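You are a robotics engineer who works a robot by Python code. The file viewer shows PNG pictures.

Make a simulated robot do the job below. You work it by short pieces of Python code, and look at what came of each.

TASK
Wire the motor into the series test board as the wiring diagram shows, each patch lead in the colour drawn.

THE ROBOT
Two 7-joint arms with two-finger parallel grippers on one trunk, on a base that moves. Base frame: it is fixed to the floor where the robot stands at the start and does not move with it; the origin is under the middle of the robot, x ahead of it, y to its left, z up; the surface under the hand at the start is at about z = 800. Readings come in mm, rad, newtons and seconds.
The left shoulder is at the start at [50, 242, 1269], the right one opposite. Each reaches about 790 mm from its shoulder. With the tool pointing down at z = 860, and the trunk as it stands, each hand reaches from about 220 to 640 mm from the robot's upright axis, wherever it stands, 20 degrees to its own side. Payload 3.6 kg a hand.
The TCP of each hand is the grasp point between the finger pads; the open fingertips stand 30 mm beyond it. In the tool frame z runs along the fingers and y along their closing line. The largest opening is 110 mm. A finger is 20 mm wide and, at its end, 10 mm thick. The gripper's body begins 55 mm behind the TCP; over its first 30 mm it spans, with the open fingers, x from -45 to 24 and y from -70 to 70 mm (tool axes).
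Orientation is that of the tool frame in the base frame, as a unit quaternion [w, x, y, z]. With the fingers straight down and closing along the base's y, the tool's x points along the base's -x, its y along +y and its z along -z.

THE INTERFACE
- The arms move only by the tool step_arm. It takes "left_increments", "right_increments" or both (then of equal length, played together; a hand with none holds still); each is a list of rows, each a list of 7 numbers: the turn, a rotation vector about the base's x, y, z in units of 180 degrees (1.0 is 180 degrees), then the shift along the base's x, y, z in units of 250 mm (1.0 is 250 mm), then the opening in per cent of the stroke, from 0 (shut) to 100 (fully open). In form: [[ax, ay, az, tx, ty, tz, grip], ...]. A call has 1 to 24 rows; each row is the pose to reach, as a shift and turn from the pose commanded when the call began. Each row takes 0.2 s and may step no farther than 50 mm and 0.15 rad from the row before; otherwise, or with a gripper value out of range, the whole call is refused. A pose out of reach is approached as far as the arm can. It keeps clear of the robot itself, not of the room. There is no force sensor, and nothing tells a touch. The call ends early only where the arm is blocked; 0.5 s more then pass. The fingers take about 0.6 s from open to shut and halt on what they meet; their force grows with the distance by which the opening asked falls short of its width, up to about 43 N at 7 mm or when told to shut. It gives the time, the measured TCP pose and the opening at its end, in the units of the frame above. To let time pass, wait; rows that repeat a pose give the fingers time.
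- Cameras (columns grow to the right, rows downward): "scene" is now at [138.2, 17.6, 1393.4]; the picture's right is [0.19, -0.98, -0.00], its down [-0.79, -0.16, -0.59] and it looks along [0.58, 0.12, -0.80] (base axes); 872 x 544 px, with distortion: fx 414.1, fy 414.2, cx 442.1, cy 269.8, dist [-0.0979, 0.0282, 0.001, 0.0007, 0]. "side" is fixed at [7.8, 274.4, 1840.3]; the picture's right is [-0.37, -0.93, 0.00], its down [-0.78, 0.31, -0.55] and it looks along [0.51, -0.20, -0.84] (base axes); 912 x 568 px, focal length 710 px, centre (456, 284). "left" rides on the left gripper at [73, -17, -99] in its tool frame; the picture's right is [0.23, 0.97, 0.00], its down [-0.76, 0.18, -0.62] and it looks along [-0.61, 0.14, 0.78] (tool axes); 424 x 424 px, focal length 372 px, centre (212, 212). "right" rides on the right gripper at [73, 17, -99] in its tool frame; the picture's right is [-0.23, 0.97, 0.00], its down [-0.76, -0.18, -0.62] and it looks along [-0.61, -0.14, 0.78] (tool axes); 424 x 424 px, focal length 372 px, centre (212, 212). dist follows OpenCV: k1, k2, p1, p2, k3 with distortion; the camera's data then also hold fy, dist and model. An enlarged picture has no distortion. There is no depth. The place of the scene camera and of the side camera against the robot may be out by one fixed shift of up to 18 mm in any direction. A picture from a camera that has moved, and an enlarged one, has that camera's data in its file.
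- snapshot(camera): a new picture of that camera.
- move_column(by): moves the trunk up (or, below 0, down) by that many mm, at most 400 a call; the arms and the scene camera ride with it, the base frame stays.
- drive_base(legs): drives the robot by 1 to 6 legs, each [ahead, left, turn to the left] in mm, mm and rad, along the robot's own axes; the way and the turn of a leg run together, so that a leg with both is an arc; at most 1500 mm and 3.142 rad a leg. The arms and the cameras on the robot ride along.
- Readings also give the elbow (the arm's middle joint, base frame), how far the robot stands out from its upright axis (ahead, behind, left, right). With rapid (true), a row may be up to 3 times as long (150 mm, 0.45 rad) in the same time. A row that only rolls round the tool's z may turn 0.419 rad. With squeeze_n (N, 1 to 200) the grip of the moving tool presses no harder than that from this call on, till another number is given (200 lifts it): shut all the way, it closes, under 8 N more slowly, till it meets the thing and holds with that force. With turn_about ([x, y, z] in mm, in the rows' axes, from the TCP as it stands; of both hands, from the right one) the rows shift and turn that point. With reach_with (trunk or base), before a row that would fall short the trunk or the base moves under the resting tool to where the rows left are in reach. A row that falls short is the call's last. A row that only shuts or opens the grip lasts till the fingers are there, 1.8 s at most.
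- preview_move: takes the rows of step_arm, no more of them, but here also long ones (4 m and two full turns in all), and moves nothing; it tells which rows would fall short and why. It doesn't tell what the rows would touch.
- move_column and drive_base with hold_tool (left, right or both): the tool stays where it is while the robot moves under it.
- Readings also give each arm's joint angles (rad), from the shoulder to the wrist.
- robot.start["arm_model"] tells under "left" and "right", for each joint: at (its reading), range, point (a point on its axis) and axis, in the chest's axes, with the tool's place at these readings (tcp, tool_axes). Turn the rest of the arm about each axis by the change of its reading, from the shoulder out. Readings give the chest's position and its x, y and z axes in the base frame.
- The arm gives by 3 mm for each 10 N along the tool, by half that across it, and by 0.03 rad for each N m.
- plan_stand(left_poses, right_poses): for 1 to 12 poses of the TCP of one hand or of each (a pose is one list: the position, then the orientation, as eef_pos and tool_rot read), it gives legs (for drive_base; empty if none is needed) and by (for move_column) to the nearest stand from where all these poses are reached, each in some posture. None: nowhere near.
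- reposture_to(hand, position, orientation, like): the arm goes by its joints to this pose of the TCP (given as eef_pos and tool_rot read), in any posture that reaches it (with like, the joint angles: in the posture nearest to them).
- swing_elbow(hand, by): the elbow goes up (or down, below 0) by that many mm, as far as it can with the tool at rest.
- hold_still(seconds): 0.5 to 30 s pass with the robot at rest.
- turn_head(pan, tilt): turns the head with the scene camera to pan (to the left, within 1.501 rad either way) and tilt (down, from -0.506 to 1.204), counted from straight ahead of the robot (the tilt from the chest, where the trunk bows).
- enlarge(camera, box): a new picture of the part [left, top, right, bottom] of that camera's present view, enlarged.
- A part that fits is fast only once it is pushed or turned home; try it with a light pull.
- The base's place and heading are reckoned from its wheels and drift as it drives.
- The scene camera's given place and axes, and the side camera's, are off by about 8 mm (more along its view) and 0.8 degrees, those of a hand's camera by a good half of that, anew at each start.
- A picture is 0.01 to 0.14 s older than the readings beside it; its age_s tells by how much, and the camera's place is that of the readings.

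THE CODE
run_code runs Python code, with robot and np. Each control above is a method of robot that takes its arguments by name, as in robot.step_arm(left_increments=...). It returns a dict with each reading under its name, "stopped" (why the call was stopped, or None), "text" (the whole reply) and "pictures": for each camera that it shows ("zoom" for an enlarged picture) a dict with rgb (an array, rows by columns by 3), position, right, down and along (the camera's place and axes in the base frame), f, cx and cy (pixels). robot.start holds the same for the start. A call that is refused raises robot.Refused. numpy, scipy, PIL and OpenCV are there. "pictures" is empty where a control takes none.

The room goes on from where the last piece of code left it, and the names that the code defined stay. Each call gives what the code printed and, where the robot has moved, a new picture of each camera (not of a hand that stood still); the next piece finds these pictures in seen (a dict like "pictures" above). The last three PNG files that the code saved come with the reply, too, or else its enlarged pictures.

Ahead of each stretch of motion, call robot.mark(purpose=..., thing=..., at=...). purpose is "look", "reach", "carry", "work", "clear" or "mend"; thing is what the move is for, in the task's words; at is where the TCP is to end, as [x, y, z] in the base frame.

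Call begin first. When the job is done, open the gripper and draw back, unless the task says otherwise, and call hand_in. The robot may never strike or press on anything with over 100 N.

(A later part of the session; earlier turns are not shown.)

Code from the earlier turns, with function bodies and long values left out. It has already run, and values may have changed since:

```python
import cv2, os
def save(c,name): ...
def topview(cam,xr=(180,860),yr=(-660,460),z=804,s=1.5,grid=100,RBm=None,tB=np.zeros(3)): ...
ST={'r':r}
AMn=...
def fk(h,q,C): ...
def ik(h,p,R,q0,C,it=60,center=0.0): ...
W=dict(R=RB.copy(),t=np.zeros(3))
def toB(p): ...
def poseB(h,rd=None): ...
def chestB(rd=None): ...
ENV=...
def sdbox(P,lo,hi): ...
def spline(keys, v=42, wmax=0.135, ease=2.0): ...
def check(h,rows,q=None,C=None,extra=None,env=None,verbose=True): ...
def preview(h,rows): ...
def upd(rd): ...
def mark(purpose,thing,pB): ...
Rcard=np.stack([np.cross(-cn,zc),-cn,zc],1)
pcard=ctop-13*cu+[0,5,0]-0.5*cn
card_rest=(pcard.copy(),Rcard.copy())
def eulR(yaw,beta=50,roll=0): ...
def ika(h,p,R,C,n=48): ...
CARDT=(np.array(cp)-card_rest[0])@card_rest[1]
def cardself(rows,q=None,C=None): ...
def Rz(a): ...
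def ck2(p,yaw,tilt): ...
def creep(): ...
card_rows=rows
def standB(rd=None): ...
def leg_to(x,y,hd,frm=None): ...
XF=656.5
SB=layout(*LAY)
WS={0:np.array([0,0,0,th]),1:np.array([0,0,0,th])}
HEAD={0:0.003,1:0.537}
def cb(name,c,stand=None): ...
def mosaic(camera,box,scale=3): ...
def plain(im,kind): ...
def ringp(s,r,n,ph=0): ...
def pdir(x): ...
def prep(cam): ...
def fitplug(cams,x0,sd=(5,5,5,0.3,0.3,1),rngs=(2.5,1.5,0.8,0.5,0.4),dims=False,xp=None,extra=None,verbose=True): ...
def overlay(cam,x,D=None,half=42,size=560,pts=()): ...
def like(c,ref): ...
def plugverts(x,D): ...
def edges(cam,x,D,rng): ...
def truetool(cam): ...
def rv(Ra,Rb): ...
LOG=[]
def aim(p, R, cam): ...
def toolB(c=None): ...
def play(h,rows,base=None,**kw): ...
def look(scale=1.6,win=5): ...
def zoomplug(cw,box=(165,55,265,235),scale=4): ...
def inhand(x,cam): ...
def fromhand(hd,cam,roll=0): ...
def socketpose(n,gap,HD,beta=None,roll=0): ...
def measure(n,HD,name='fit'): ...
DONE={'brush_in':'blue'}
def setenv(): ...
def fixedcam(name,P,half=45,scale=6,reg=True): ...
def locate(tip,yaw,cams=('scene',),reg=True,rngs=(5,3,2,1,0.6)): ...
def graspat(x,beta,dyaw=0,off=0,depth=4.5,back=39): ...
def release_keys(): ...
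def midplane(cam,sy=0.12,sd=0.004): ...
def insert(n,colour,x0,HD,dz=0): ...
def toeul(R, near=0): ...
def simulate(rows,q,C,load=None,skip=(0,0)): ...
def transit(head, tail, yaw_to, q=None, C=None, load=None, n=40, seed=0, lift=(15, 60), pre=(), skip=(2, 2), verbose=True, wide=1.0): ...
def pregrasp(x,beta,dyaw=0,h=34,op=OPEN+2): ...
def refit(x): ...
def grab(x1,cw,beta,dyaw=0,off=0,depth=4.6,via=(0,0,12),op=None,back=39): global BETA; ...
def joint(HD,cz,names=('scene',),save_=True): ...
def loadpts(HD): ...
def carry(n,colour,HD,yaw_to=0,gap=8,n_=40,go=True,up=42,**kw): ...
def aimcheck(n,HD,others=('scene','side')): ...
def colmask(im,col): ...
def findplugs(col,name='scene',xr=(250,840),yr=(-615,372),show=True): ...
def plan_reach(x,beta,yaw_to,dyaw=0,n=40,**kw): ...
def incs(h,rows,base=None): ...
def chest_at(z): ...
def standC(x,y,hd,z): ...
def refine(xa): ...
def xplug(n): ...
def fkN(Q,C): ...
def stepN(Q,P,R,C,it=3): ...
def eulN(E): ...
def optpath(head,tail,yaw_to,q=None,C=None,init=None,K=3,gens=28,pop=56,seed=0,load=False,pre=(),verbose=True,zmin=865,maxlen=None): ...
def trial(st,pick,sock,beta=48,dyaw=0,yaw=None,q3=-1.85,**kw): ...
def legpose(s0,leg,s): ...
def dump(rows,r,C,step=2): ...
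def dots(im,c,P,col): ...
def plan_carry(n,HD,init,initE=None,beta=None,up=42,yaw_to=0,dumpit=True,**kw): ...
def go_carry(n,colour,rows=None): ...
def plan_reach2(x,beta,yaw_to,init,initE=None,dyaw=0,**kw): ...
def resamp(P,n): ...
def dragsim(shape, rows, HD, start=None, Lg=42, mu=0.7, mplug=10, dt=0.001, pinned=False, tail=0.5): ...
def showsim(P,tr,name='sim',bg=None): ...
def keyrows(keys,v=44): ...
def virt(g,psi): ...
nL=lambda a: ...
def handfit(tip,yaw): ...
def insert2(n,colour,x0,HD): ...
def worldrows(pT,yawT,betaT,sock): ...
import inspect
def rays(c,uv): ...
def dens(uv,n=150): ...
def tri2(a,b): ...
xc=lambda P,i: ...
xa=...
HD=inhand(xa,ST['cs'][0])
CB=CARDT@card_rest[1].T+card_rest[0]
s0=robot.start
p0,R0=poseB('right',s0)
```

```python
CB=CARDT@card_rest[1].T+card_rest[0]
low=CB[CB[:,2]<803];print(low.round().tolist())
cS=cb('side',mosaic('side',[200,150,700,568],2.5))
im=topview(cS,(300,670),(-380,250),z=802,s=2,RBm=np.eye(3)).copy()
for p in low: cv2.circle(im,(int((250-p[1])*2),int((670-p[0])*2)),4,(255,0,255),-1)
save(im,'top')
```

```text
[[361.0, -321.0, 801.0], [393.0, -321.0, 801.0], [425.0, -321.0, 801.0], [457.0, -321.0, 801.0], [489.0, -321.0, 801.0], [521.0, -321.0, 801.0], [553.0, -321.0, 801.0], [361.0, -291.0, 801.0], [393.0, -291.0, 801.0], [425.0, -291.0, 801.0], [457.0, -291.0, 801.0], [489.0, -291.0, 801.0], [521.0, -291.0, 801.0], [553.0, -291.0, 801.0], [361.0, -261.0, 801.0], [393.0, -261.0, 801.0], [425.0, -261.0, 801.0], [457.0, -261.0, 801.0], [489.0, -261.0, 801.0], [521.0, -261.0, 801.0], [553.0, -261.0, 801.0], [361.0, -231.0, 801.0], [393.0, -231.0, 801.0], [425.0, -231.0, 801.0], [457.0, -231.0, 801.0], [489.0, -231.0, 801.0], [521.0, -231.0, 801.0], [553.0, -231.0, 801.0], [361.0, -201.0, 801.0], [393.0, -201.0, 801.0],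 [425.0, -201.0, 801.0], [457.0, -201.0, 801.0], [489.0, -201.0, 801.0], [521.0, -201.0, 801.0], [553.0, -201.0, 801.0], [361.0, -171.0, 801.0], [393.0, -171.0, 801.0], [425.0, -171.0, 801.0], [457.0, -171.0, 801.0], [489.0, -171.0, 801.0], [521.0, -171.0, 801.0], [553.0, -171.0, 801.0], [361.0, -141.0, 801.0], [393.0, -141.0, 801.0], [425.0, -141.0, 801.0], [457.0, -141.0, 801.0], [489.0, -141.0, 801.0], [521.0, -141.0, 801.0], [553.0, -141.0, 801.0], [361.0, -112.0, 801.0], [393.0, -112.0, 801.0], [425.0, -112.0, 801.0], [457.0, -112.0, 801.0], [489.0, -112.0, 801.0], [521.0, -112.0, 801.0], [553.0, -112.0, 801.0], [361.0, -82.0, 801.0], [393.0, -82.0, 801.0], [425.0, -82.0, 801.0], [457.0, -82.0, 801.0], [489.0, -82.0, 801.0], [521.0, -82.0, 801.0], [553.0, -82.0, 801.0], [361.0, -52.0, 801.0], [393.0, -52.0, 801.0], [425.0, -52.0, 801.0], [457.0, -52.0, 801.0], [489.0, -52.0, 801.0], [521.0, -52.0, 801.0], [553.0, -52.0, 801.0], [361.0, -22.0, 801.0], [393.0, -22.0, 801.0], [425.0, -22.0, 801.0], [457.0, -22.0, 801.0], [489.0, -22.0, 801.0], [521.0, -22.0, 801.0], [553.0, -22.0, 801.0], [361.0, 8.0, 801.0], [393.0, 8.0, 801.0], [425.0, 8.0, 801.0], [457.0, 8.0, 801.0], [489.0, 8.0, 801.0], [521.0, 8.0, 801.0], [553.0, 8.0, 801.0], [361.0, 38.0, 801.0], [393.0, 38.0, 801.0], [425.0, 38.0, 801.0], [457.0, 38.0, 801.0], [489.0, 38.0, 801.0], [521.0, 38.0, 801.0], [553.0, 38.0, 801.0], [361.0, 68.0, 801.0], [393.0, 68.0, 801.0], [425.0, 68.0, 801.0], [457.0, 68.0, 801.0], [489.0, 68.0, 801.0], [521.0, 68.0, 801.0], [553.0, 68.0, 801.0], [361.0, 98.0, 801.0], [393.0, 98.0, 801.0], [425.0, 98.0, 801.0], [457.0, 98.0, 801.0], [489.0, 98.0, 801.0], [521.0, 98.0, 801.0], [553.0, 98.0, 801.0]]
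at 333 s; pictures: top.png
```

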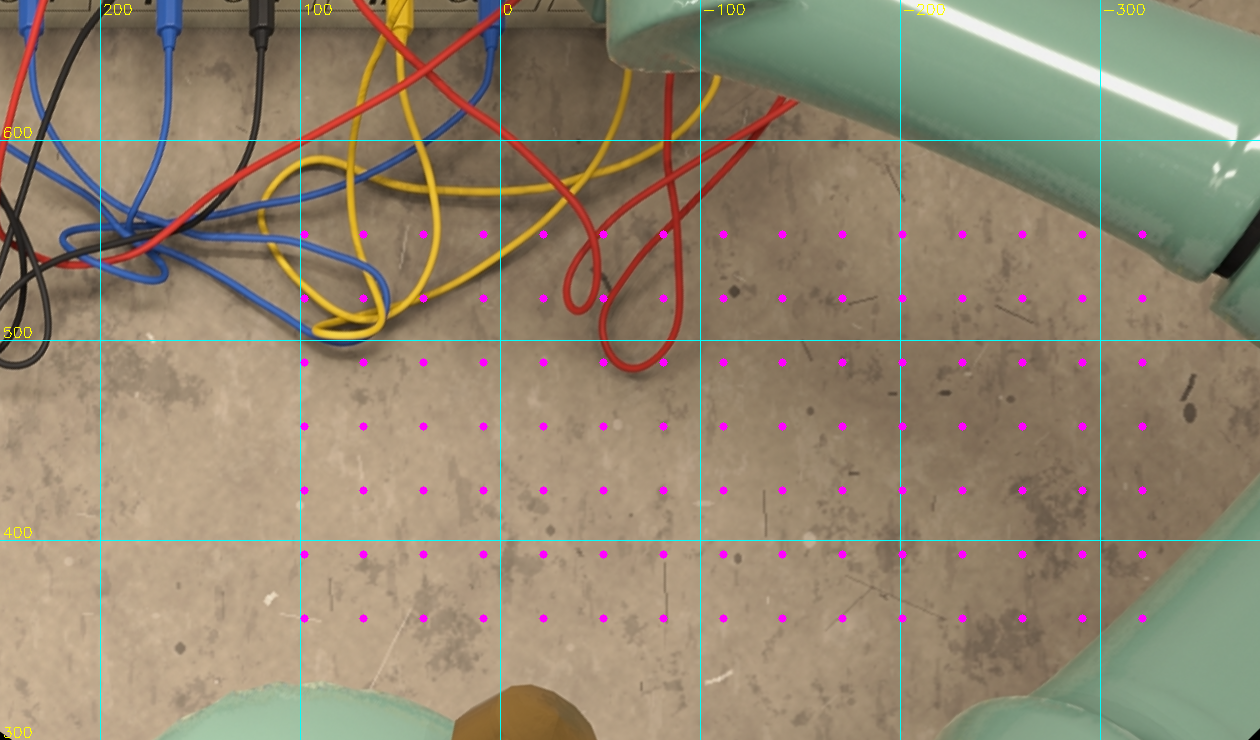

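```python
def hasimg(v,d=0):
    if isinstance(v,dict): return 'rgb' in v or (d<2 and any(hasimg(u,d+1) for u in v.values()))
    if isinstance(v,(list,tuple)): return d<3 and any(hasimg(u,d+1) for u in v[:6])
    return False
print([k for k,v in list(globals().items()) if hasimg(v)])
import os;print(sorted(os.listdir('.'))[:200])
P0=robot.start['pictures'];save(P0['side']['rgb'],'a');save(P0['scene']['rgb'],'b');save(robot.snapshot(camera='left')['pictures']['left']['rgb'],'c')
```

```text
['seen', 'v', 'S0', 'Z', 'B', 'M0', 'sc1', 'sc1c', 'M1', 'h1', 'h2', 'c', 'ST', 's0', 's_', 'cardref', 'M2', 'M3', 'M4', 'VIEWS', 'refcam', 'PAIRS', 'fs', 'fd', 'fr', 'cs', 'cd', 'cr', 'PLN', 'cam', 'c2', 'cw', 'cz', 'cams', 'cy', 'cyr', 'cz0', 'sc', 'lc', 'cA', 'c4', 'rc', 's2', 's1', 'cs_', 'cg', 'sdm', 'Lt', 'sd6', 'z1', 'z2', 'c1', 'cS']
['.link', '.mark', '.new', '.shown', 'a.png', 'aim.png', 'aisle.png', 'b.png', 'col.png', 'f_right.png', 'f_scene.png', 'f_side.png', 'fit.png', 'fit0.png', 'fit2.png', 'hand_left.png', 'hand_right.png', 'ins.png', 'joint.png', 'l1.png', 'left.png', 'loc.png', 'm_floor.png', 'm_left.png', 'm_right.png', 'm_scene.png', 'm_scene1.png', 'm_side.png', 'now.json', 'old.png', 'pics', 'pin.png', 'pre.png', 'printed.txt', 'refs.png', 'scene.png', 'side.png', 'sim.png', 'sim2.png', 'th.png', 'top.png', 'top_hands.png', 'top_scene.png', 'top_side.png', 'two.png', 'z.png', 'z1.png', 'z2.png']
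at 333 s; pictures: a.png, b.png, c.png
```

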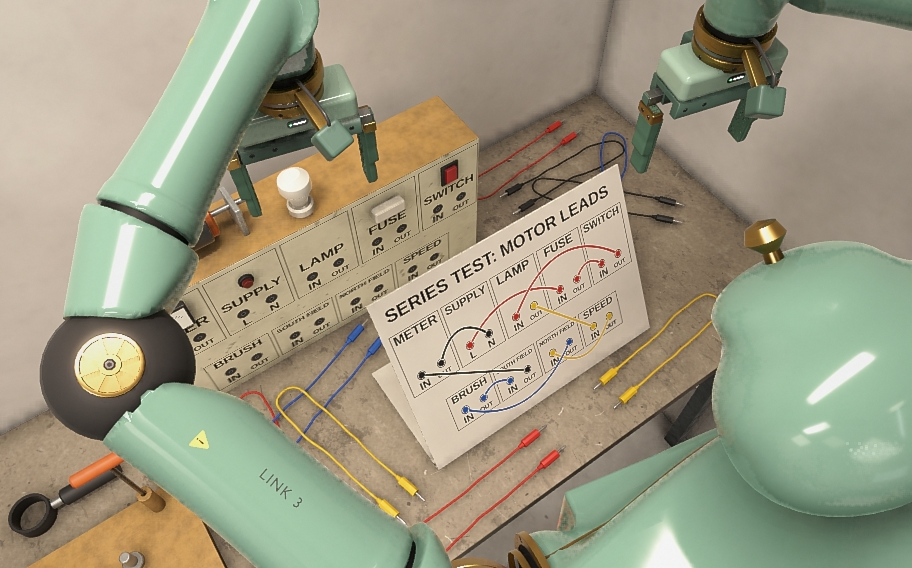

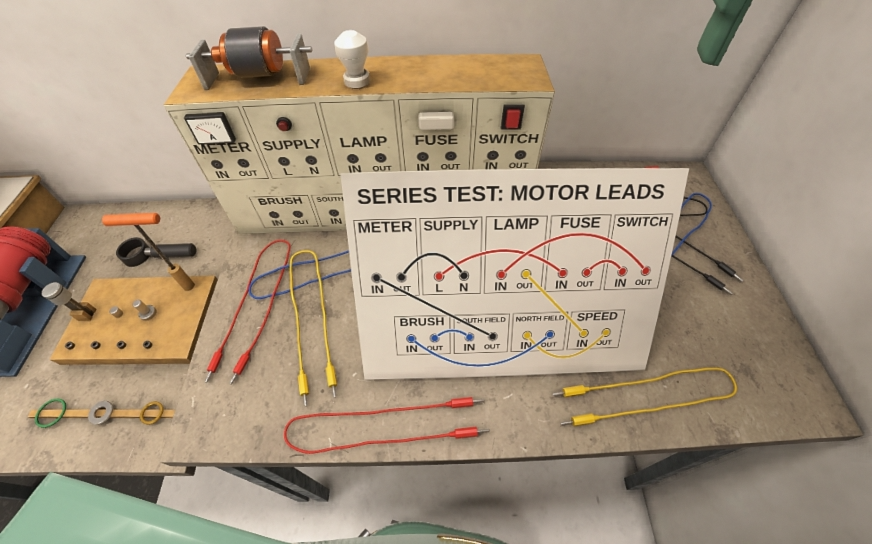

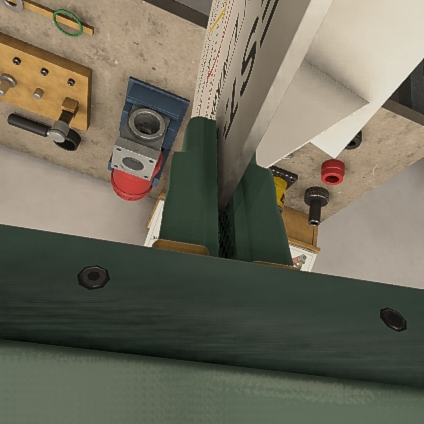

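```python
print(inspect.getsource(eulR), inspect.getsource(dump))
r0,head=release_keys();sA=standB();sE=(-8,20,-13.0)
def toStand(P,sa,sb): return (np.array(P)-[sa[0],sa[1],0])@Rz(sb[2]-sa[2]).T+[sb[0],sb[1],0]
for P,E in (((450,90,1200),(0,15,0)),((470,120,1200),(0,20,0)),((480,150,1200),(0,25,0)),((450,140,1200),(-20,15,0)),((500,140,1190),(0,35,0))):
    rows=r0+spline(head+[(np.array([560,20,1075.]),eulR(E[0]*0.2,36,0),40),(np.array(P,float),eulR(*E),100)])
    r=simulate(rows,np.array(ST['r']['right_joint angles']),chestB(),None,(3,0))
    if r is None: print(P,'fail');continue
    print(P,E,len(rows),'q',r['q'].round(2),'mg %.2f'%r['mg'].min(),'elbow now',r['elbow'].round(),'at end stand: tcp',toStand(P,sA,sE).round(),'elbow',toStand(r['elbow'],sA,sE).round(),r['cl'])
```

```text
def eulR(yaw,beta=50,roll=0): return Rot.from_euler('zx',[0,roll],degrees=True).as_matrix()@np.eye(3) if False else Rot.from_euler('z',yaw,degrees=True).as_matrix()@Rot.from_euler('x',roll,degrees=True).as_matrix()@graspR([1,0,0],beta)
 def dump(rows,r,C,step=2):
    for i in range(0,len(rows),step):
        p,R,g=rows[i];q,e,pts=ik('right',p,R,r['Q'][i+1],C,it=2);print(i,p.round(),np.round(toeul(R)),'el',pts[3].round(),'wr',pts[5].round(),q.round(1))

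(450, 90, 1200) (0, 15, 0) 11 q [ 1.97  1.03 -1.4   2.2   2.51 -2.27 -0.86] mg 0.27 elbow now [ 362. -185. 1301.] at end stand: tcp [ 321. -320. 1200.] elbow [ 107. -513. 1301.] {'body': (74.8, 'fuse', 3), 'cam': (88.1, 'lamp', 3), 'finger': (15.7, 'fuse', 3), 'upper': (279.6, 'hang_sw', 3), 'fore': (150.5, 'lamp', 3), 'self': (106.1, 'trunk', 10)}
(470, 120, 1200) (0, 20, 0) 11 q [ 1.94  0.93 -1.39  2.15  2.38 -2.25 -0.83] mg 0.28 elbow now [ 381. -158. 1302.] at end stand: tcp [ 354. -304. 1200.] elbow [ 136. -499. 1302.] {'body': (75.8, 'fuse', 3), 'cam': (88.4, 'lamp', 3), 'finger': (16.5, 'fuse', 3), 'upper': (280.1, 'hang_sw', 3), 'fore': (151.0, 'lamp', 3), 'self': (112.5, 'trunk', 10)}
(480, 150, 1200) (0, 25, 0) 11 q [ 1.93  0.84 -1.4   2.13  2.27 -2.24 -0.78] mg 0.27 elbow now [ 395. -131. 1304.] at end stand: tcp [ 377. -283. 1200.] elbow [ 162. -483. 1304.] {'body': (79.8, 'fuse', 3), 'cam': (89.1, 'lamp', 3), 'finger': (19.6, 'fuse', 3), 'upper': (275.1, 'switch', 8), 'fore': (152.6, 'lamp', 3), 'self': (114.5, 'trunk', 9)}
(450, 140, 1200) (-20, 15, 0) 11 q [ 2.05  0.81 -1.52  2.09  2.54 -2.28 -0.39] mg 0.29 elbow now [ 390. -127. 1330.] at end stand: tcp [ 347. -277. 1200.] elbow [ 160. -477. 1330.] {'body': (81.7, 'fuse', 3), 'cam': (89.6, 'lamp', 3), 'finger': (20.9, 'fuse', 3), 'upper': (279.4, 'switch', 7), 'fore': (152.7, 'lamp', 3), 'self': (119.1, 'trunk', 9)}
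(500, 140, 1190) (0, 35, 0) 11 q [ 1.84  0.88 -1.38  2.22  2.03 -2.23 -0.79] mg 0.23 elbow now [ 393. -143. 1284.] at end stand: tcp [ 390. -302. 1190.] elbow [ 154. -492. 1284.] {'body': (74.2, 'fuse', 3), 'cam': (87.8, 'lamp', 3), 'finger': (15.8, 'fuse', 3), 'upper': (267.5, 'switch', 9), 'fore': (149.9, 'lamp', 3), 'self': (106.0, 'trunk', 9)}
at 333 s; pictures: none, as the robot has not moved
```

```python
P=np.array([460,140,1200.]);E=(-15,18,0)
rows=r0+spline(head+[(np.array([555,25,1075.]),eulR(-3,36,0),40),(P,eulR(*E),100)])
r=simulate(rows,np.array(ST['r']['right_joint angles']),chestB(),None,(3,0));print(r['cl'],r['mg'].min())
pv=preview('right',rows);print(pv)
if 'every row' in pv:
    mark('clear','red patch lead in FUSE IN',P);play('right',rows)
```

```text
{'body': (80.0, 'fuse', 3), 'cam': (89.5, 'lamp', 3), 'finger': (20.3, 'fuse', 3), 'upper': (276.5, 'switch', 7), 'fore': (153.1, 'lamp', 3), 'self': (117.9, 'trunk', 8)} 0.26819486108585266
every row is in reach
t 335.3 right at [ 458.4  138.1 1200.8] track [-1.6 -1.9  0.8] [-0.  0. -0.] w 110.1 q [2.03, 0.83, -1.51, 2.11, 2.47, -2.28, -0.5] elbow [ 388. -130. 1324.]
at 335 s; pictures: scene, right, side
```

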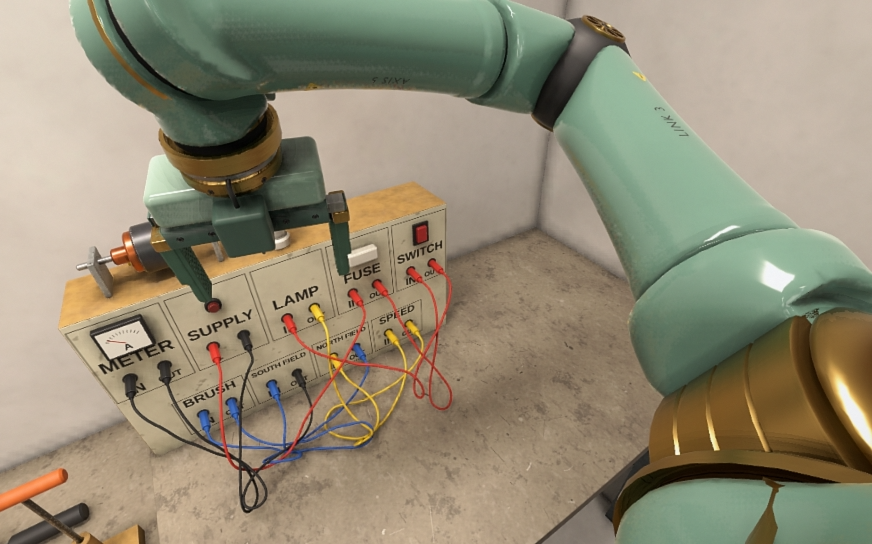

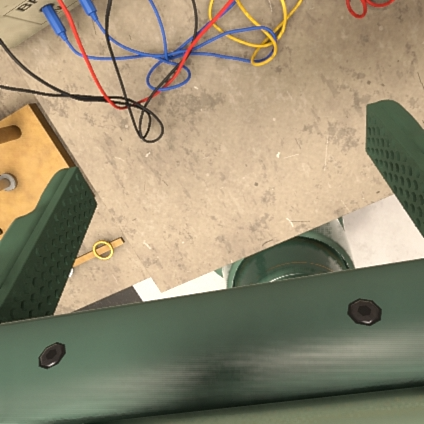

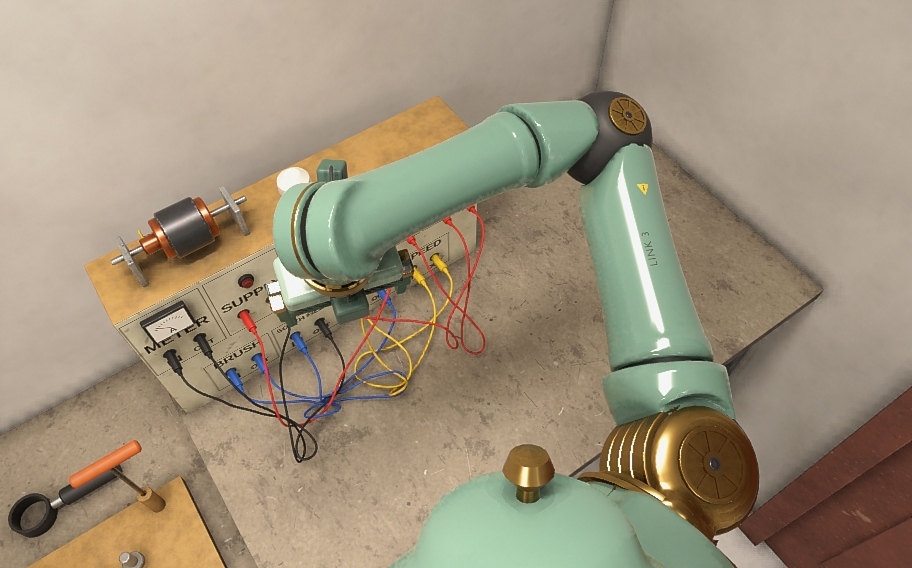

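```python
def allplugs(name='scene'):
    out={};tiles=[]
    for n in SB:
        x=np.r_[SB[n]+[18.2,0,0],0,0,0];c=fixedcam(name,SB[n]-[18,0,0],half=40,reg=(name=='scene'))
        xs,q=fitplug([c],x,sd=(4,0.2,0.2,0.02,0.02,0.3),rngs=(2,1,0.5),verbose=False);out[n]=(round(xs[0]-XF,1),int(q))
        t=np.ascontiguousarray(overlay(c,xs,half=36,size=300));cv2.putText(t,'%s %.1f'%(n,xs[0]-XF),(4,290),0,0.6,(255,255,0),2);tiles.append(t)
    save(np.vstack([np.hstack(tiles[i:i+6]) for i in range(0,18,6)]),'all');return out
import io,contextlib
with contextlib.redirect_stdout(io.StringIO()): o=allplugs()
print(o);print(DONE)
save(mosaic('scene',(90,250,470,530),4)['rgb'],'b')
```

```text
{'meter_in': (np.float64(19.1), 69), 'meter_out': (np.float64(19.0), 65), 'sup_L': (np.float64(19.6), 90), 'sup_N': (np.float64(19.2), 94), 'lamp_in': (np.float64(19.5), 74), 'lamp_out': (np.float64(19.2), 80), 'fuse_in': (np.float64(19.4), 92), 'fuse_out': (np.float64(19.4), 94), 'sw_in': (np.float64(19.2), 75), 'sw_out': (np.float64(19.2), 70), 'brush_in': (np.float64(19.1), 99), 'brush_out': (np.float64(19.1), 89), 'south_in': (np.float64(19.1), 88), 'south_out': (np.float64(18.4), 52), 'north_in': (np.float64(19.0), 59), 'north_out': (np.float64(19.1), 82), 'speed_in': (np.float64(18.8), 96), 'speed_out': (np.float64(19.0), 97)}
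{'brush_in': 'blue', 'north_out': 'blue', 'speed_out': 'yellow', 'north_in': 'yellow', 'speed_in': 'yellow', 'lamp_out': 'yellow', 'brush_out': 'blue', 'south_in': 'blue', 'south_out': 'black', 'meter_in': 'black', 'sup_N': 'black', 'meter_out': 'black', 'fuse_out': 'red', 'sw_in': 'red', 'lamp_in': 'red', 'sw_out': 'red', 'sup_L': 'red', 'fuse_in': 'red'}
at 335 s; pictures: all.png, b.png
```

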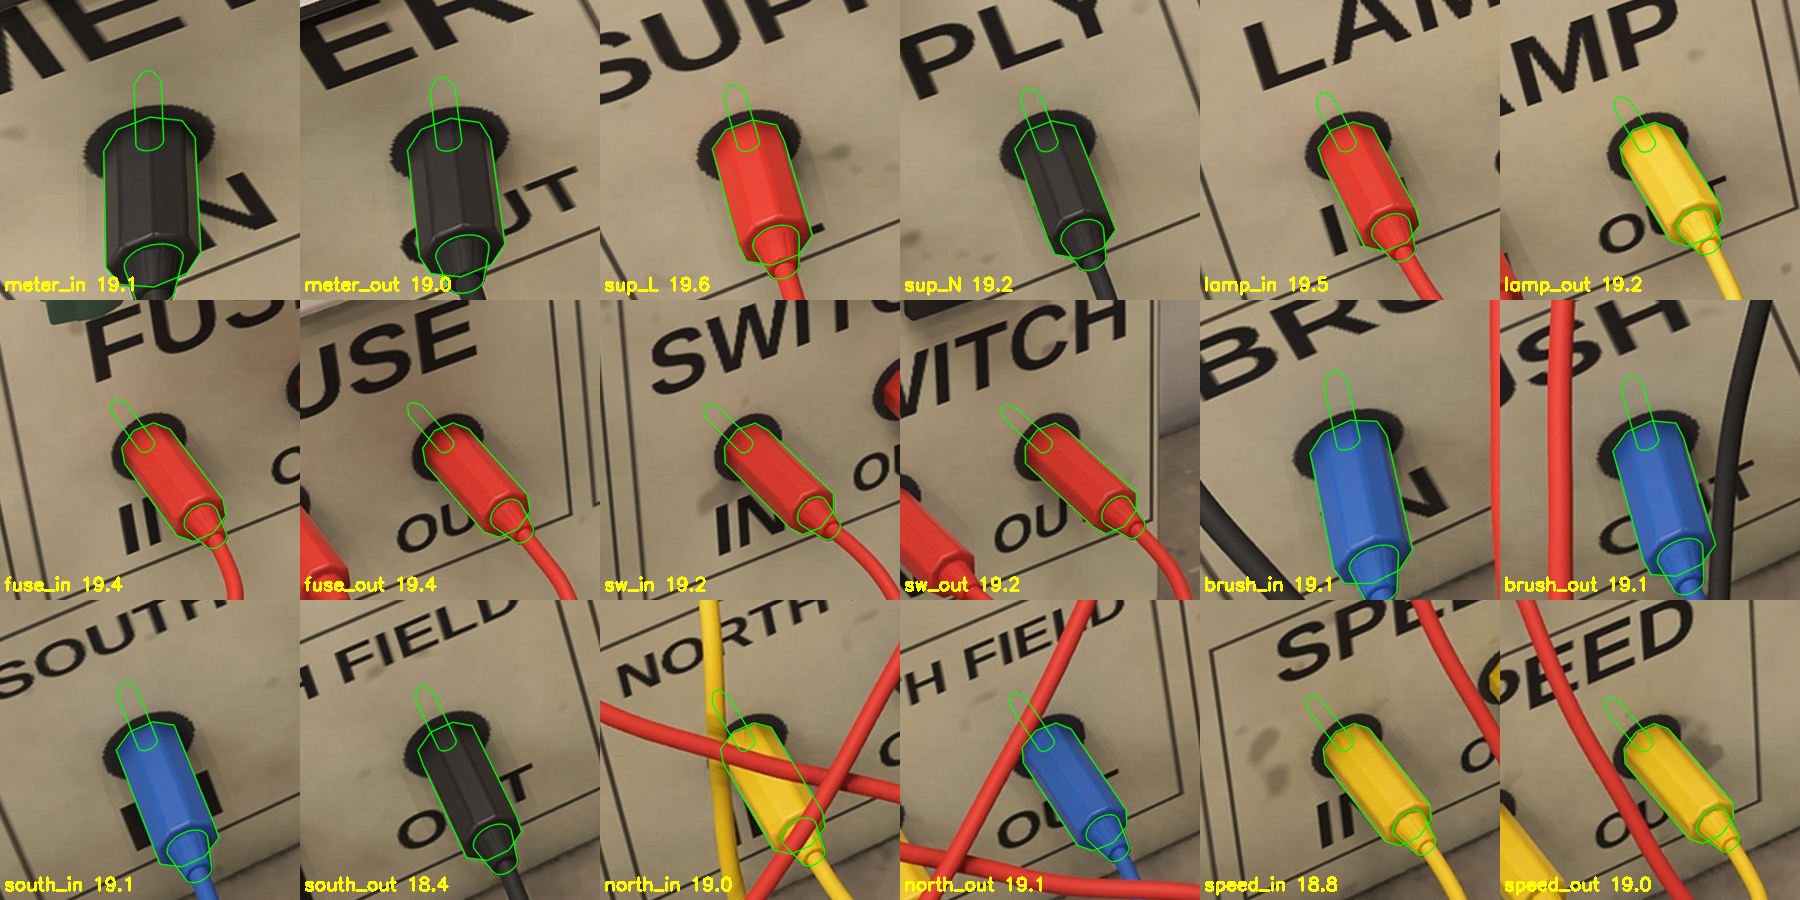

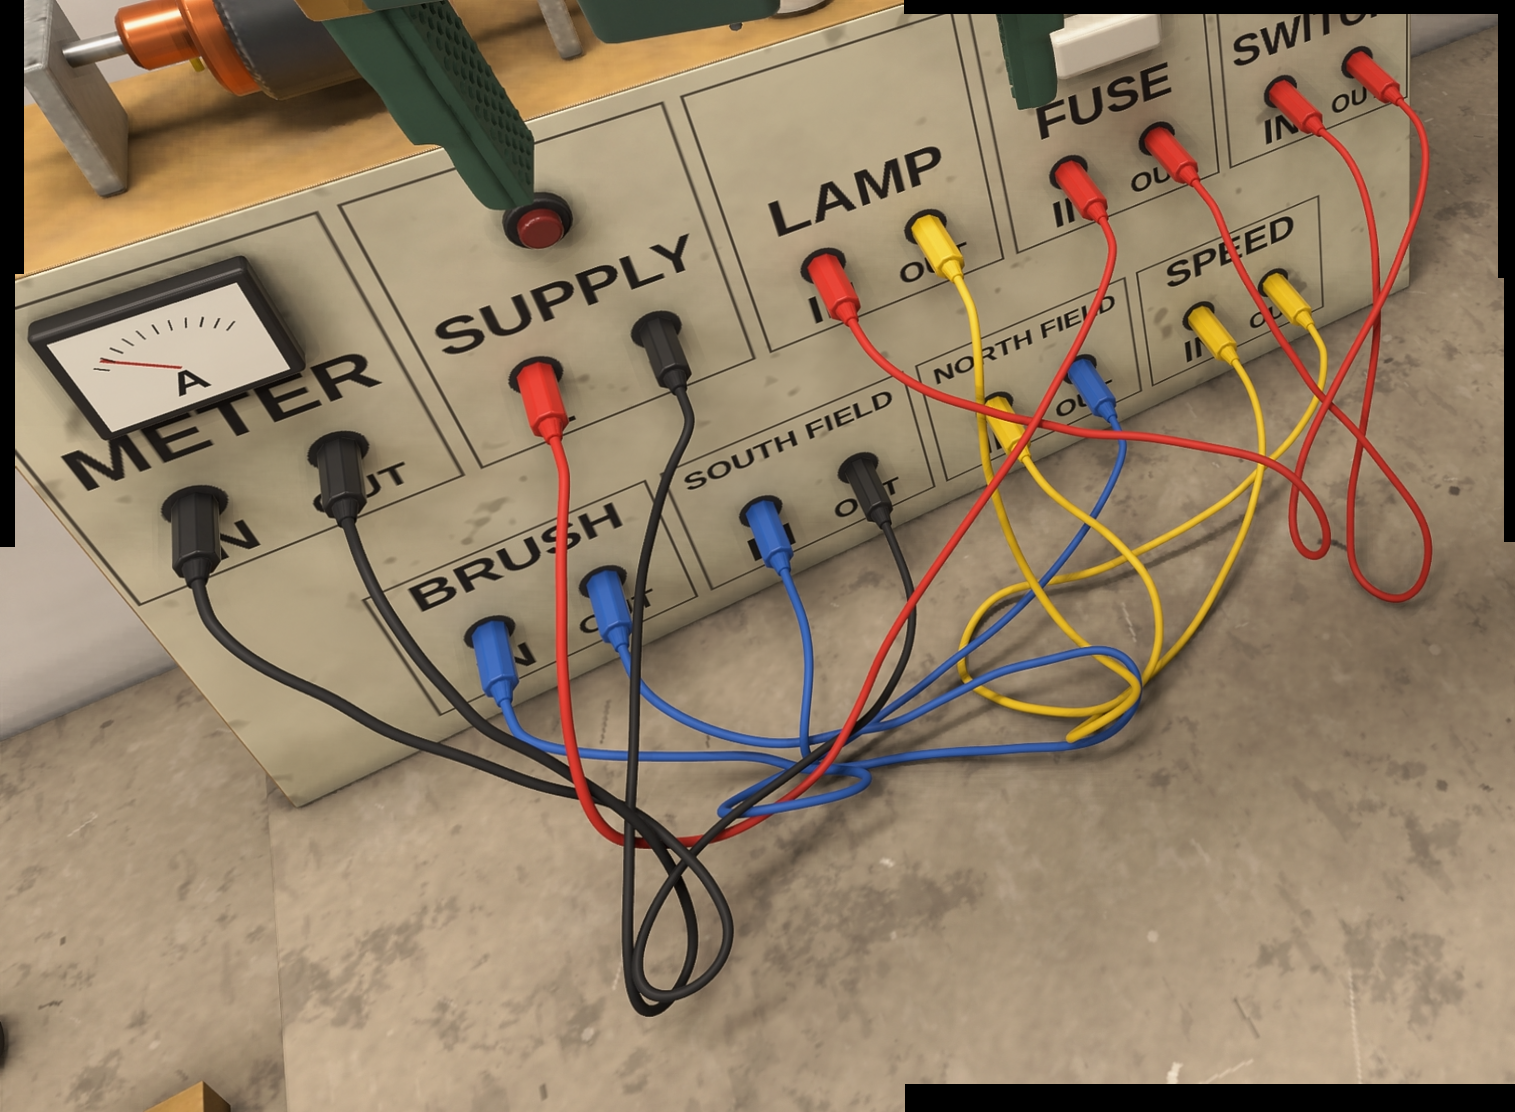

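```python
T=[]
for name in('scene','side'):
    row=[]
    for n in('south_in','south_out','meter_out'):
        with contextlib.redirect_stdout(io.StringIO()): c=fixedcam(name,SB[n]-[18,0,0],half=40,reg=(name=='scene'))
        res_=[]
        for d0 in(17.5,18.5,19.5):
            xs,q=fitplug([c],np.r_[SB[n]+[d0,0,0],0,0,0],sd=(4,0.3,0.3,0.02,0.02,0.3),rngs=(1.5,1,0.5,0.4),verbose=False);res_.append((round(xs[0]-XF,1),int(q),round(np.degrees(xs[5]))))
        print(name,n,res_);row.append(overlay(c,np.r_[SB[n]+[19.0,0,0],0,0,0],half=30,size=520))
    T.append(np.hstack(row))
save(np.vstack(T),'all')
```

```text
scene south_in [(np.float64(19.1), 84, 1), (np.float64(19.1), 87, 1), (np.float64(19.1), 84, 1)]
scene south_out [(np.float64(17.7), 76, -4), (np.float64(18.1), 54, -1), (np.float64(19.0), 78, -3)]
scene meter_out [(np.float64(18.8), 64, -2), (np.float64(19.1), 76, 0), (np.float64(19.4), 94, 1)]
side south_in [(np.float64(18.7), 93, -2), (np.float64(18.7), 84, 2), (np.float64(20.5), 73, -2)]
side south_out [(np.float64(17.4), 96, -7), (np.float64(18.6), 104, -7), (np.float64(20.6), 85, -7)]
side meter_out [(np.float64(18.1), 93, 2), (np.float64(18.1), 94, 2), (np.float64(21.3), 62, 1)]
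at 335 s; pictures: all.png
```

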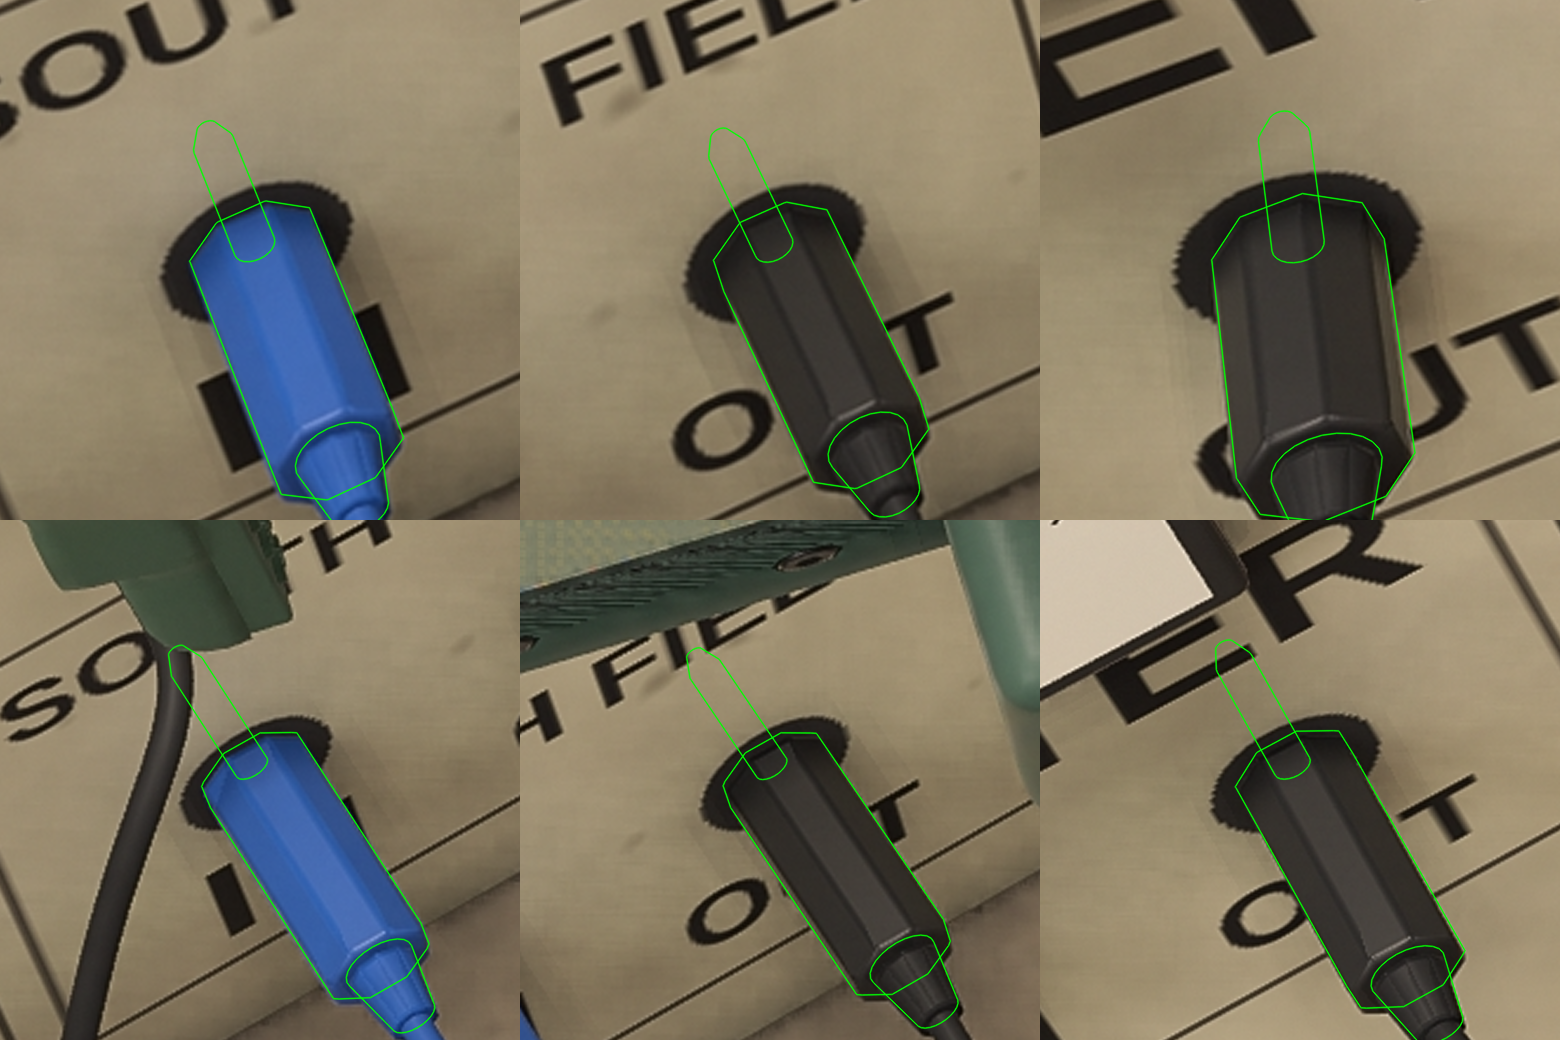

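```python
creep()
sA=standB();sE=(-5,15,-13.0);leg=leg_to(*sE);print(leg)
pl,Rl=poseB('left');P=CARDT@Rl.T+pl+[0,0,245];print('card z',P[:,2].min(),P[:,2].max())
pr,Rr=poseB('right');q_=np.array(ST['r']['right_joint angles']);pts=fk('right',q_,chestB())[2]+[0,0,245]
for s in np.linspace(0,1,7):
    sb=legpose(sA,leg,s);Pc=toStand(P,sA,sb);pa=toStand(pts,sA,sb)
    print(np.round(sb),'card',min((round(float(sdbox(Pc,*b).min())),n) for n,b in ENV.items()),'x',Pc[:,0].min().round(),Pc[:,0].max().round(),'y',Pc[:,1].min().round(),Pc[:,1].max().round(),'r elbow y',pa[3,1].round())
CE=standC(*sE,1489);pE=toStand(pl+[0,0,245],sA,sE);RE=Rz(sE[2]-sA[2])@Rl;print(pE,card_rows[-1][0],rv(RE,card_rows[-1][1]))
qE,e,_=ik('left',pE,RE,np.array(ST['r']['left_joint angles']),CE);print(qE.round(2),e,AMn['left']['rg'].round(2).tolist())
for off in(-85,):
    keys=[(pE,RE,0),ck2((352,410,1405),48,19),ck2((375,220,1390),28,13),ck2((402,20,1335),10,5),ck2((pcard[0]+off,pcard[1],1281),0,0)]
    print([ (k[0].round().tolist(),np.degrees(rv(k[1],Rcard)).round().tolist()) for k in card_rows[::3]])
    rows=spline(keys);q=check('left',rows,qE,CE,extra=CARDT);print(cardself(rows,qE,CE))
```

```text
card shift px -1 1 0.92 t 335.3
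[-6.612353316759911, -203.72395098361116, -0.5309046509058116]
card z 1115.8073145385151 1416.9827885127195
[ -6. 216.  17.] card (211, 'vise') x -260.0 178.0 y 810.0 1038.0 r elbow y -132.0
[  1. 183.  12.] card (155, 'vise') x -183.0 242.0 y 795.0 987.0 r elbow y -198.0
[  6. 150.   7.] card (111, 'vise') x -118.0 311.0 y 752.0 953.0 r elbow y -263.0
[  8. 116.   2.] card (88, 'vise') x -60.0 380.0 y 689.0 926.0 r elbow y -324.0
[ 7. 82. -3.] card (87, 'vise') x -5.0 444.0 y 622.0 892.0 r elbow y -382.0
[ 2. 48. -8.] card (103, 'vise') x 47.0 501.0 y 552.0 853.0 r elbow y -436.0
[ -5.  15. -13.] card (121, 'vise') x 96.0 551.0 y 477.0 808.0 r elbow y -485.0
[ 297.522  597.181 1403.559] [ 305.  580. 1405.] [ 0.    -0.002  0.01 ]
[ 1.02  2.32 -1.22  1.69  2.76 -1.46 -0.41] 0.08128867990689559 [[-1.15, 2.97], [-0.4, 2.57], [-2.57, 2.57], [0.03, 2.51], [-2.86, 2.86], [-2.86, 2.86], [-3.0, 3.0]]
[([504.0, -101.0, 1284.0], [0.0, -0.0, 0.0]), ([466.0, -22.0, 1323.0], [0.0, -5.0, 5.0]), ([428.0, 88.0, 1364.0], [1.0, -10.0, 14.0]), ([398.0, 204.0, 1393.0], [4.0, -15.0, 26.0]), ([377.0, 325.0, 1403.0], [6.0, -18.0, 40.0]), ([353.0, 445.0, 1405.0], [10.0, -19.0, 53.0]), ([315.0, 555.0, 1405.0], [13.0, -20.0, 63.0])]
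20 rows; ik err 297.9 q end [-1.13  2.55  1.08  1.46  2.84 -1.14 -0.24] margin [0.02 0.02 1.35 0.31 0.02 1.42 2.59] elbow [ 351.  339. 1591.] 
   {'body': (236.1, 'lamp', 18), 'cam': (272.0, 'lamp', 19), 'finger': (284.2, 'lamp', 17), 'load': (59.3, 'armature', 5), 'upper': (424.3, 'backwall', 15), 'fore': (248.3, 'backwall', 19)}
[154. 104.  45.]
at 335 s; pictures: 2015_zoom.png
```

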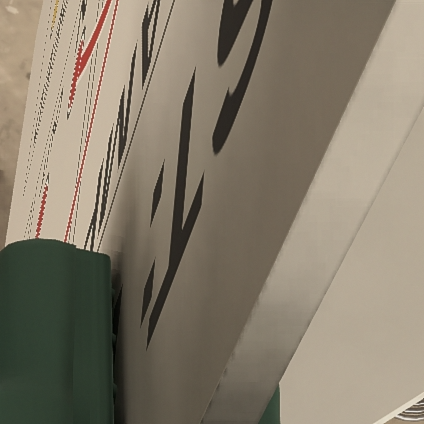

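```python
for L in LOG:
    if L[0]=='left': print(L[1].round(),np.round(L[5],2))
C0=standC(3.85,2.8,-12.9,1489)
q=qE
for i,k in enumerate(rows):
    Q,EL,mg=ika('left',k[0],k[1],CE,144);q,e,pts=ik('left',k[0],k[1],q,CE)
    sel=(Q[:,5]<0)&(Q[:,2]<0.5)&(Q[:,4]>0)
    j=np.argmax(np.where(sel,mg,-1)) if len(Q) else None
    print(i,k[0].round(),'follow',q.round(2),round(e),'| best',Q[j].round(2) if len(Q) else None,round(mg[j],2),EL[j].round())
```

```text
0 [ 301.  588. 1404.] follow [ 1.01  2.31 -1.21  1.71  2.76 -1.45 -0.41] 0 | best [ 1.73  2.17 -1.34  1.71  2.57 -2.03  0.11] 0.29 [ -17.  547. 1472.]
1 [ 311.  559. 1404.] follow [ 0.98  2.31 -1.17  1.79  2.75 -1.42 -0.39] 0 | best [ 1.71  2.16 -1.34  1.79  2.58 -1.98  0.13] 0.28 [ -13.  548. 1476.]
2 [ 325.  520. 1405.] follow [ 0.93  2.29 -1.11  1.88  2.75 -1.38 -0.35] 0 | best [ 1.67  2.12 -1.33  1.88  2.59 -1.92  0.16] 0.27 [  -4.  551. 1483.]
3 [ 336.  481. 1405.] follow [ 0.88  2.27 -1.03  1.96  2.75 -1.34 -0.32] 0 | best [ 1.61  2.08 -1.3   1.96  2.59 -1.85  0.17] 0.27 [   9.  553. 1492.]
4 [ 346.  441. 1405.] follow [ 0.82  2.23 -0.94  2.03  2.74 -1.31 -0.28] 0 | best [ 1.61  2.02 -1.3   2.03  2.6  -1.82  0.22] 0.27 [  28.  556. 1493.]
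5 [ 353.  402. 1405.] follow [ 0.75  2.19 -0.84  2.09  2.73 -1.28 -0.23] 0 | best [ 1.61  1.95 -1.3   2.09  2.6  -1.79  0.27] 0.27 [  50.  559. 1494.]
6 [ 359.  361. 1404.] follow [ 0.65  2.14 -0.71  2.14  2.72 -1.25 -0.19] 0 | best [ 1.59  1.86 -1.29  2.14  2.59 -1.75  0.31] 0.27 [  77.  559. 1496.]
7 [ 364.  320. 1401.] follow [ 0.51  2.08 -0.54  2.18  2.71 -1.22 -0.14] 0 | best [ 1.56  1.77 -1.27  2.18  2.58 -1.7   0.34] 0.29 [ 107.  557. 1498.]
8 [ 368.  280. 1397.] follow [ 0.31  2.02 -0.31  2.2   2.69 -1.19 -0.09] 0 | best [ 1.89  1.65 -1.6   2.2   2.56 -1.7   0.41] 0.31 [ 145.  550. 1490.]
9 [ 373.  239. 1392.] follow [ 0.02  2.   -0.02  2.2   2.68 -1.16 -0.05] 0 | best [ 0.54  1.38 -0.19  2.2   2.54 -1.85  0.59] 0.31 [ 194.  531. 1449.]
10 [ 378.  199. 1387.] follow [-0.27  2.04  0.26  2.18  2.68 -1.1  -0.05] 0 | best [ 0.82  1.23 -0.46  2.18  2.52 -1.91  0.69] 0.33 [ 234.  505. 1428.]
11 [ 383.  160. 1379.] follow [-0.52  2.12  0.48  2.14  2.7  -1.04 -0.07] 0 | best [ 0.94  1.09 -0.62  2.14  2.48 -1.93  0.73] 0.37 [ 268.  477. 1415.]
12 [ 388.  120. 1368.] follow [-0.72  2.22  0.65  2.08  2.72 -1.01 -0.09] 0 | best [ 1.26  1.07 -1.04  2.08  2.43 -1.7   0.58] 0.43 [ 292.  463. 1448.]
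13 [ 393.   81. 1356.] follow [-0.89  2.32  0.79  2.    2.73 -1.   -0.1 ] 0 | best [ 1.17  0.9  -0.97  2.    2.4  -1.79  0.63] 0.47 [ 319.  423. 1420.]
14 [ 399.   42. 1343.] follow [-1.02  2.43  0.89  1.9   2.76 -1.   -0.13] 0 | best [ 1.14  0.74 -0.97  1.9   2.37 -1.84  0.63] 0.49 [ 337.  382. 1400.]
15 [ 404.    4. 1329.] follow [-1.13  2.55  0.97  1.77  2.79 -1.04 -0.15] 0 | best [ 1.08  0.57 -0.91  1.78  2.34 -1.96  0.65] 0.52 [ 347.  335. 1375.]
16 [ 410.  -33. 1315.] follow [-1.13  2.55  1.    1.65  2.84 -1.06 -0.2 ] 105 | best [ 1.04  0.4  -0.85  1.63  2.31 -2.08  0.66] 0.55 [ 349.  285. 1353.]
17 [ 416.  -70. 1298.] follow [-1.13  2.55  1.04  1.55  2.84 -1.11 -0.22] 206 | best [ 0.98  0.21 -0.74  1.46  2.27 -2.25  0.66] 0.59 [ 341.  229. 1333.]
18 [ 420.  -97. 1285.] follow [-1.13  2.55  1.07  1.48  2.84 -1.13 -0.23] 275 | best [ 1.08  0.19 -0.92  1.32  2.26 -2.06  0.47] 0.59 [ 352.  218. 1357.]
19 [ 421. -106. 1281.] follow [-1.13  2.55  1.08  1.46  2.84 -1.14 -0.24] 298 | best [ 1.13  0.19 -1.01  1.26  2.28 -1.98  0.4 ] 0.58 [ 357.  214. 1369.]
at 335 s; pictures: none, as the robot has not moved
```

```python
mark('carry','wiring diagram card back to its place',pcard+[-25,0,0])
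rd=upd(robot.move_column(by=245));print(rd['stopped'],rd['text'][:300]);print(poseB('left')[0],np.round(rd['left_joint angles'],2),poseB('right')[0],toB(rd['right_elbow']).round(),toB(rd['left_elbow']).round(),rd['chest position'])
pl,Rl=poseB('left');P=CARDT@Rl.T+pl;print('card z',P[:,2].min())
sA=standB();leg=leg_to(*sE);pts=fk('right',np.array(rd['right_joint angles']),chestB())[2];ey=toStand(pts,sA,sE)[:,1].min();print('right arm min y at end',ey)
if not rd['stopped'] and P[:,2].min()>1095 and ey>-510:
    rd=upd(robot.drive_base(legs=[leg]));print(rd['stopped'],rd['text'][:300],standB())
```

```text
None t: 338.9
left_eef_pos: [-236.7, 841.2, 1404.1]
left_tool_rot: [0.226, -0.183, 0.957, -0.022]
left_width: 2.5
left_joint angles: [1.068, 2.318, -1.234, 1.7, 2.737, -1.487, -0.384]
left_elbow: [-425.1, 561.8, 1588.7]
right_eef_pos: [415.6, 241.8, 1444.1]
right_tool_rot: [0.002, 0.988, -0.016, 0.156]
r
[ -39.885  872.218 1403.459] [ 1.07  2.32 -1.23  1.7   2.74 -1.49 -0.38] [ 460.06   140.897 1443.459] [ 357. -128. 1591.] [-287.  643. 1588.] [-53.6, 214.4, 1489.4]
card z 1114.9478368812595
right arm min y at end -466.7459786473493
None t: 341.4
left_eef_pos: [141.6, 656.3, 1402.7]
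left_tool_rot: [0.213, 0.067, 0.972, -0.079]
left_width: 2.5
left_joint angles: [1.068, 2.32, -1.234, 1.7, 2.738, -1.487, -0.384]
left_elbow: [-160.6, 504.9, 1592.1]
right_eef_pos: [413.6, -186.1, 1446.0]
right_tool_rot: [0.042, 0.951, -0.268, 0.15]
righ (np.float64(-2.5370937900609283), np.float64(20.434993174021553), np.float64(-12.088730628468072))
at 341 s; pictures: scene, right, left, side
```

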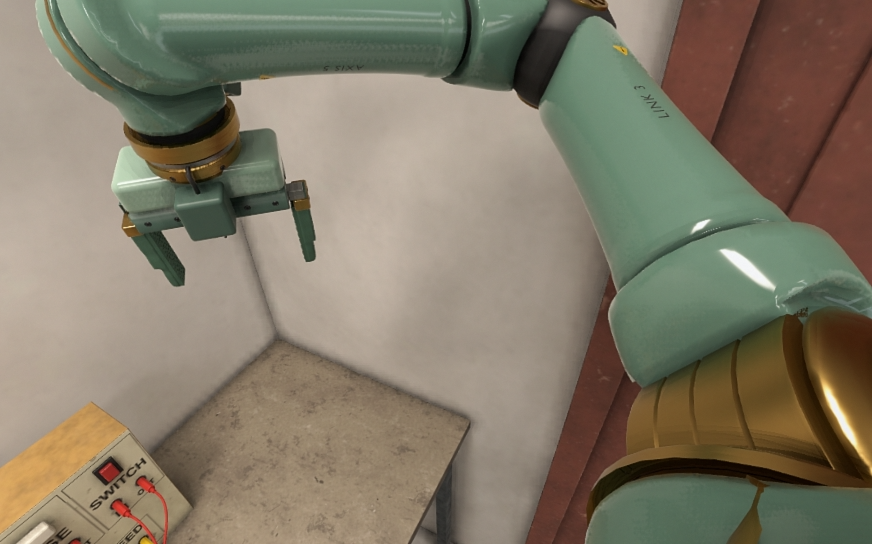

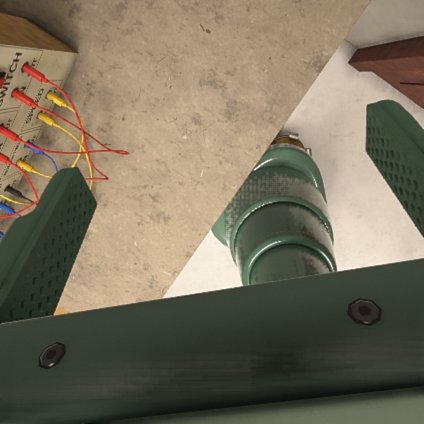

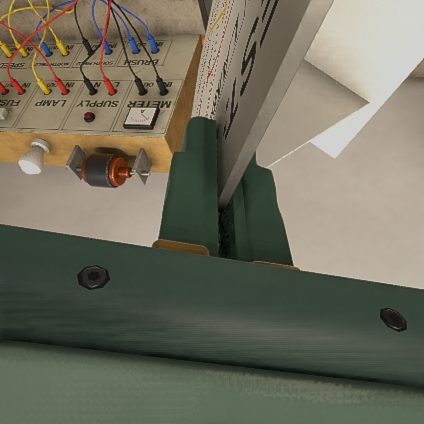

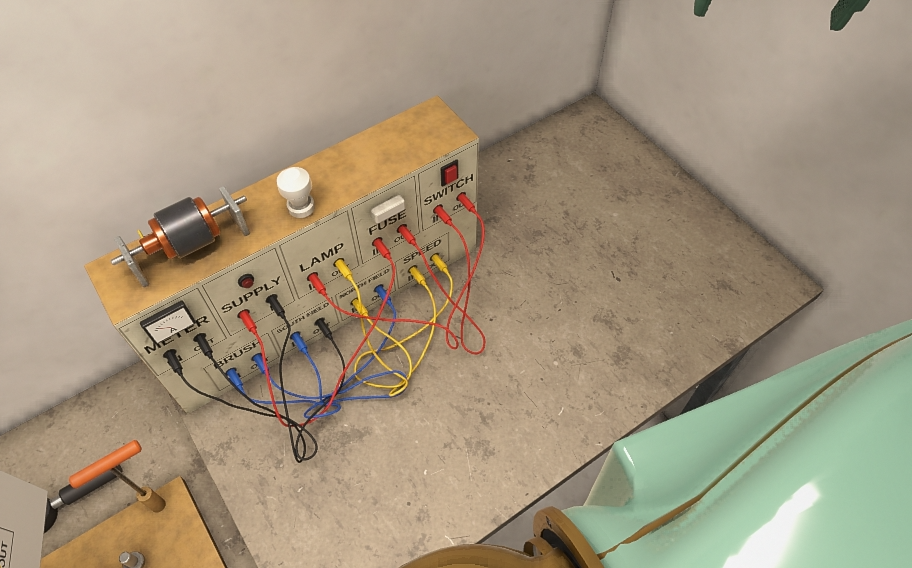

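```python
mark('look','place of the wiring diagram card',poseB('left')[0])
rd=upd(robot.turn_head(pan=0.2,tilt=1.0))
print(W,WS,HEAD)
```

```text
{'R': array([[ 0.974, -0.226,  0.   ],
       [ 0.226,  0.974,  0.   ],
       [ 0.   ,  0.   ,  1.   ]]), 't': array([-0.71 ,  0.567,  0.641])} {0: array([-0.006,  2.538,  0.754,  0.228]), 1: array([-1.594,  0.123,  0.757,  0.222]), 2: array([-2.44 ,  1.503,  0.609,  0.222]), 3: array([-0.71 ,  0.567,  0.641,  0.228])} {0: 0.003, 1: 0.537, 2: 1.022, 3: 0.532}
at 343 s; pictures: scene, side
```

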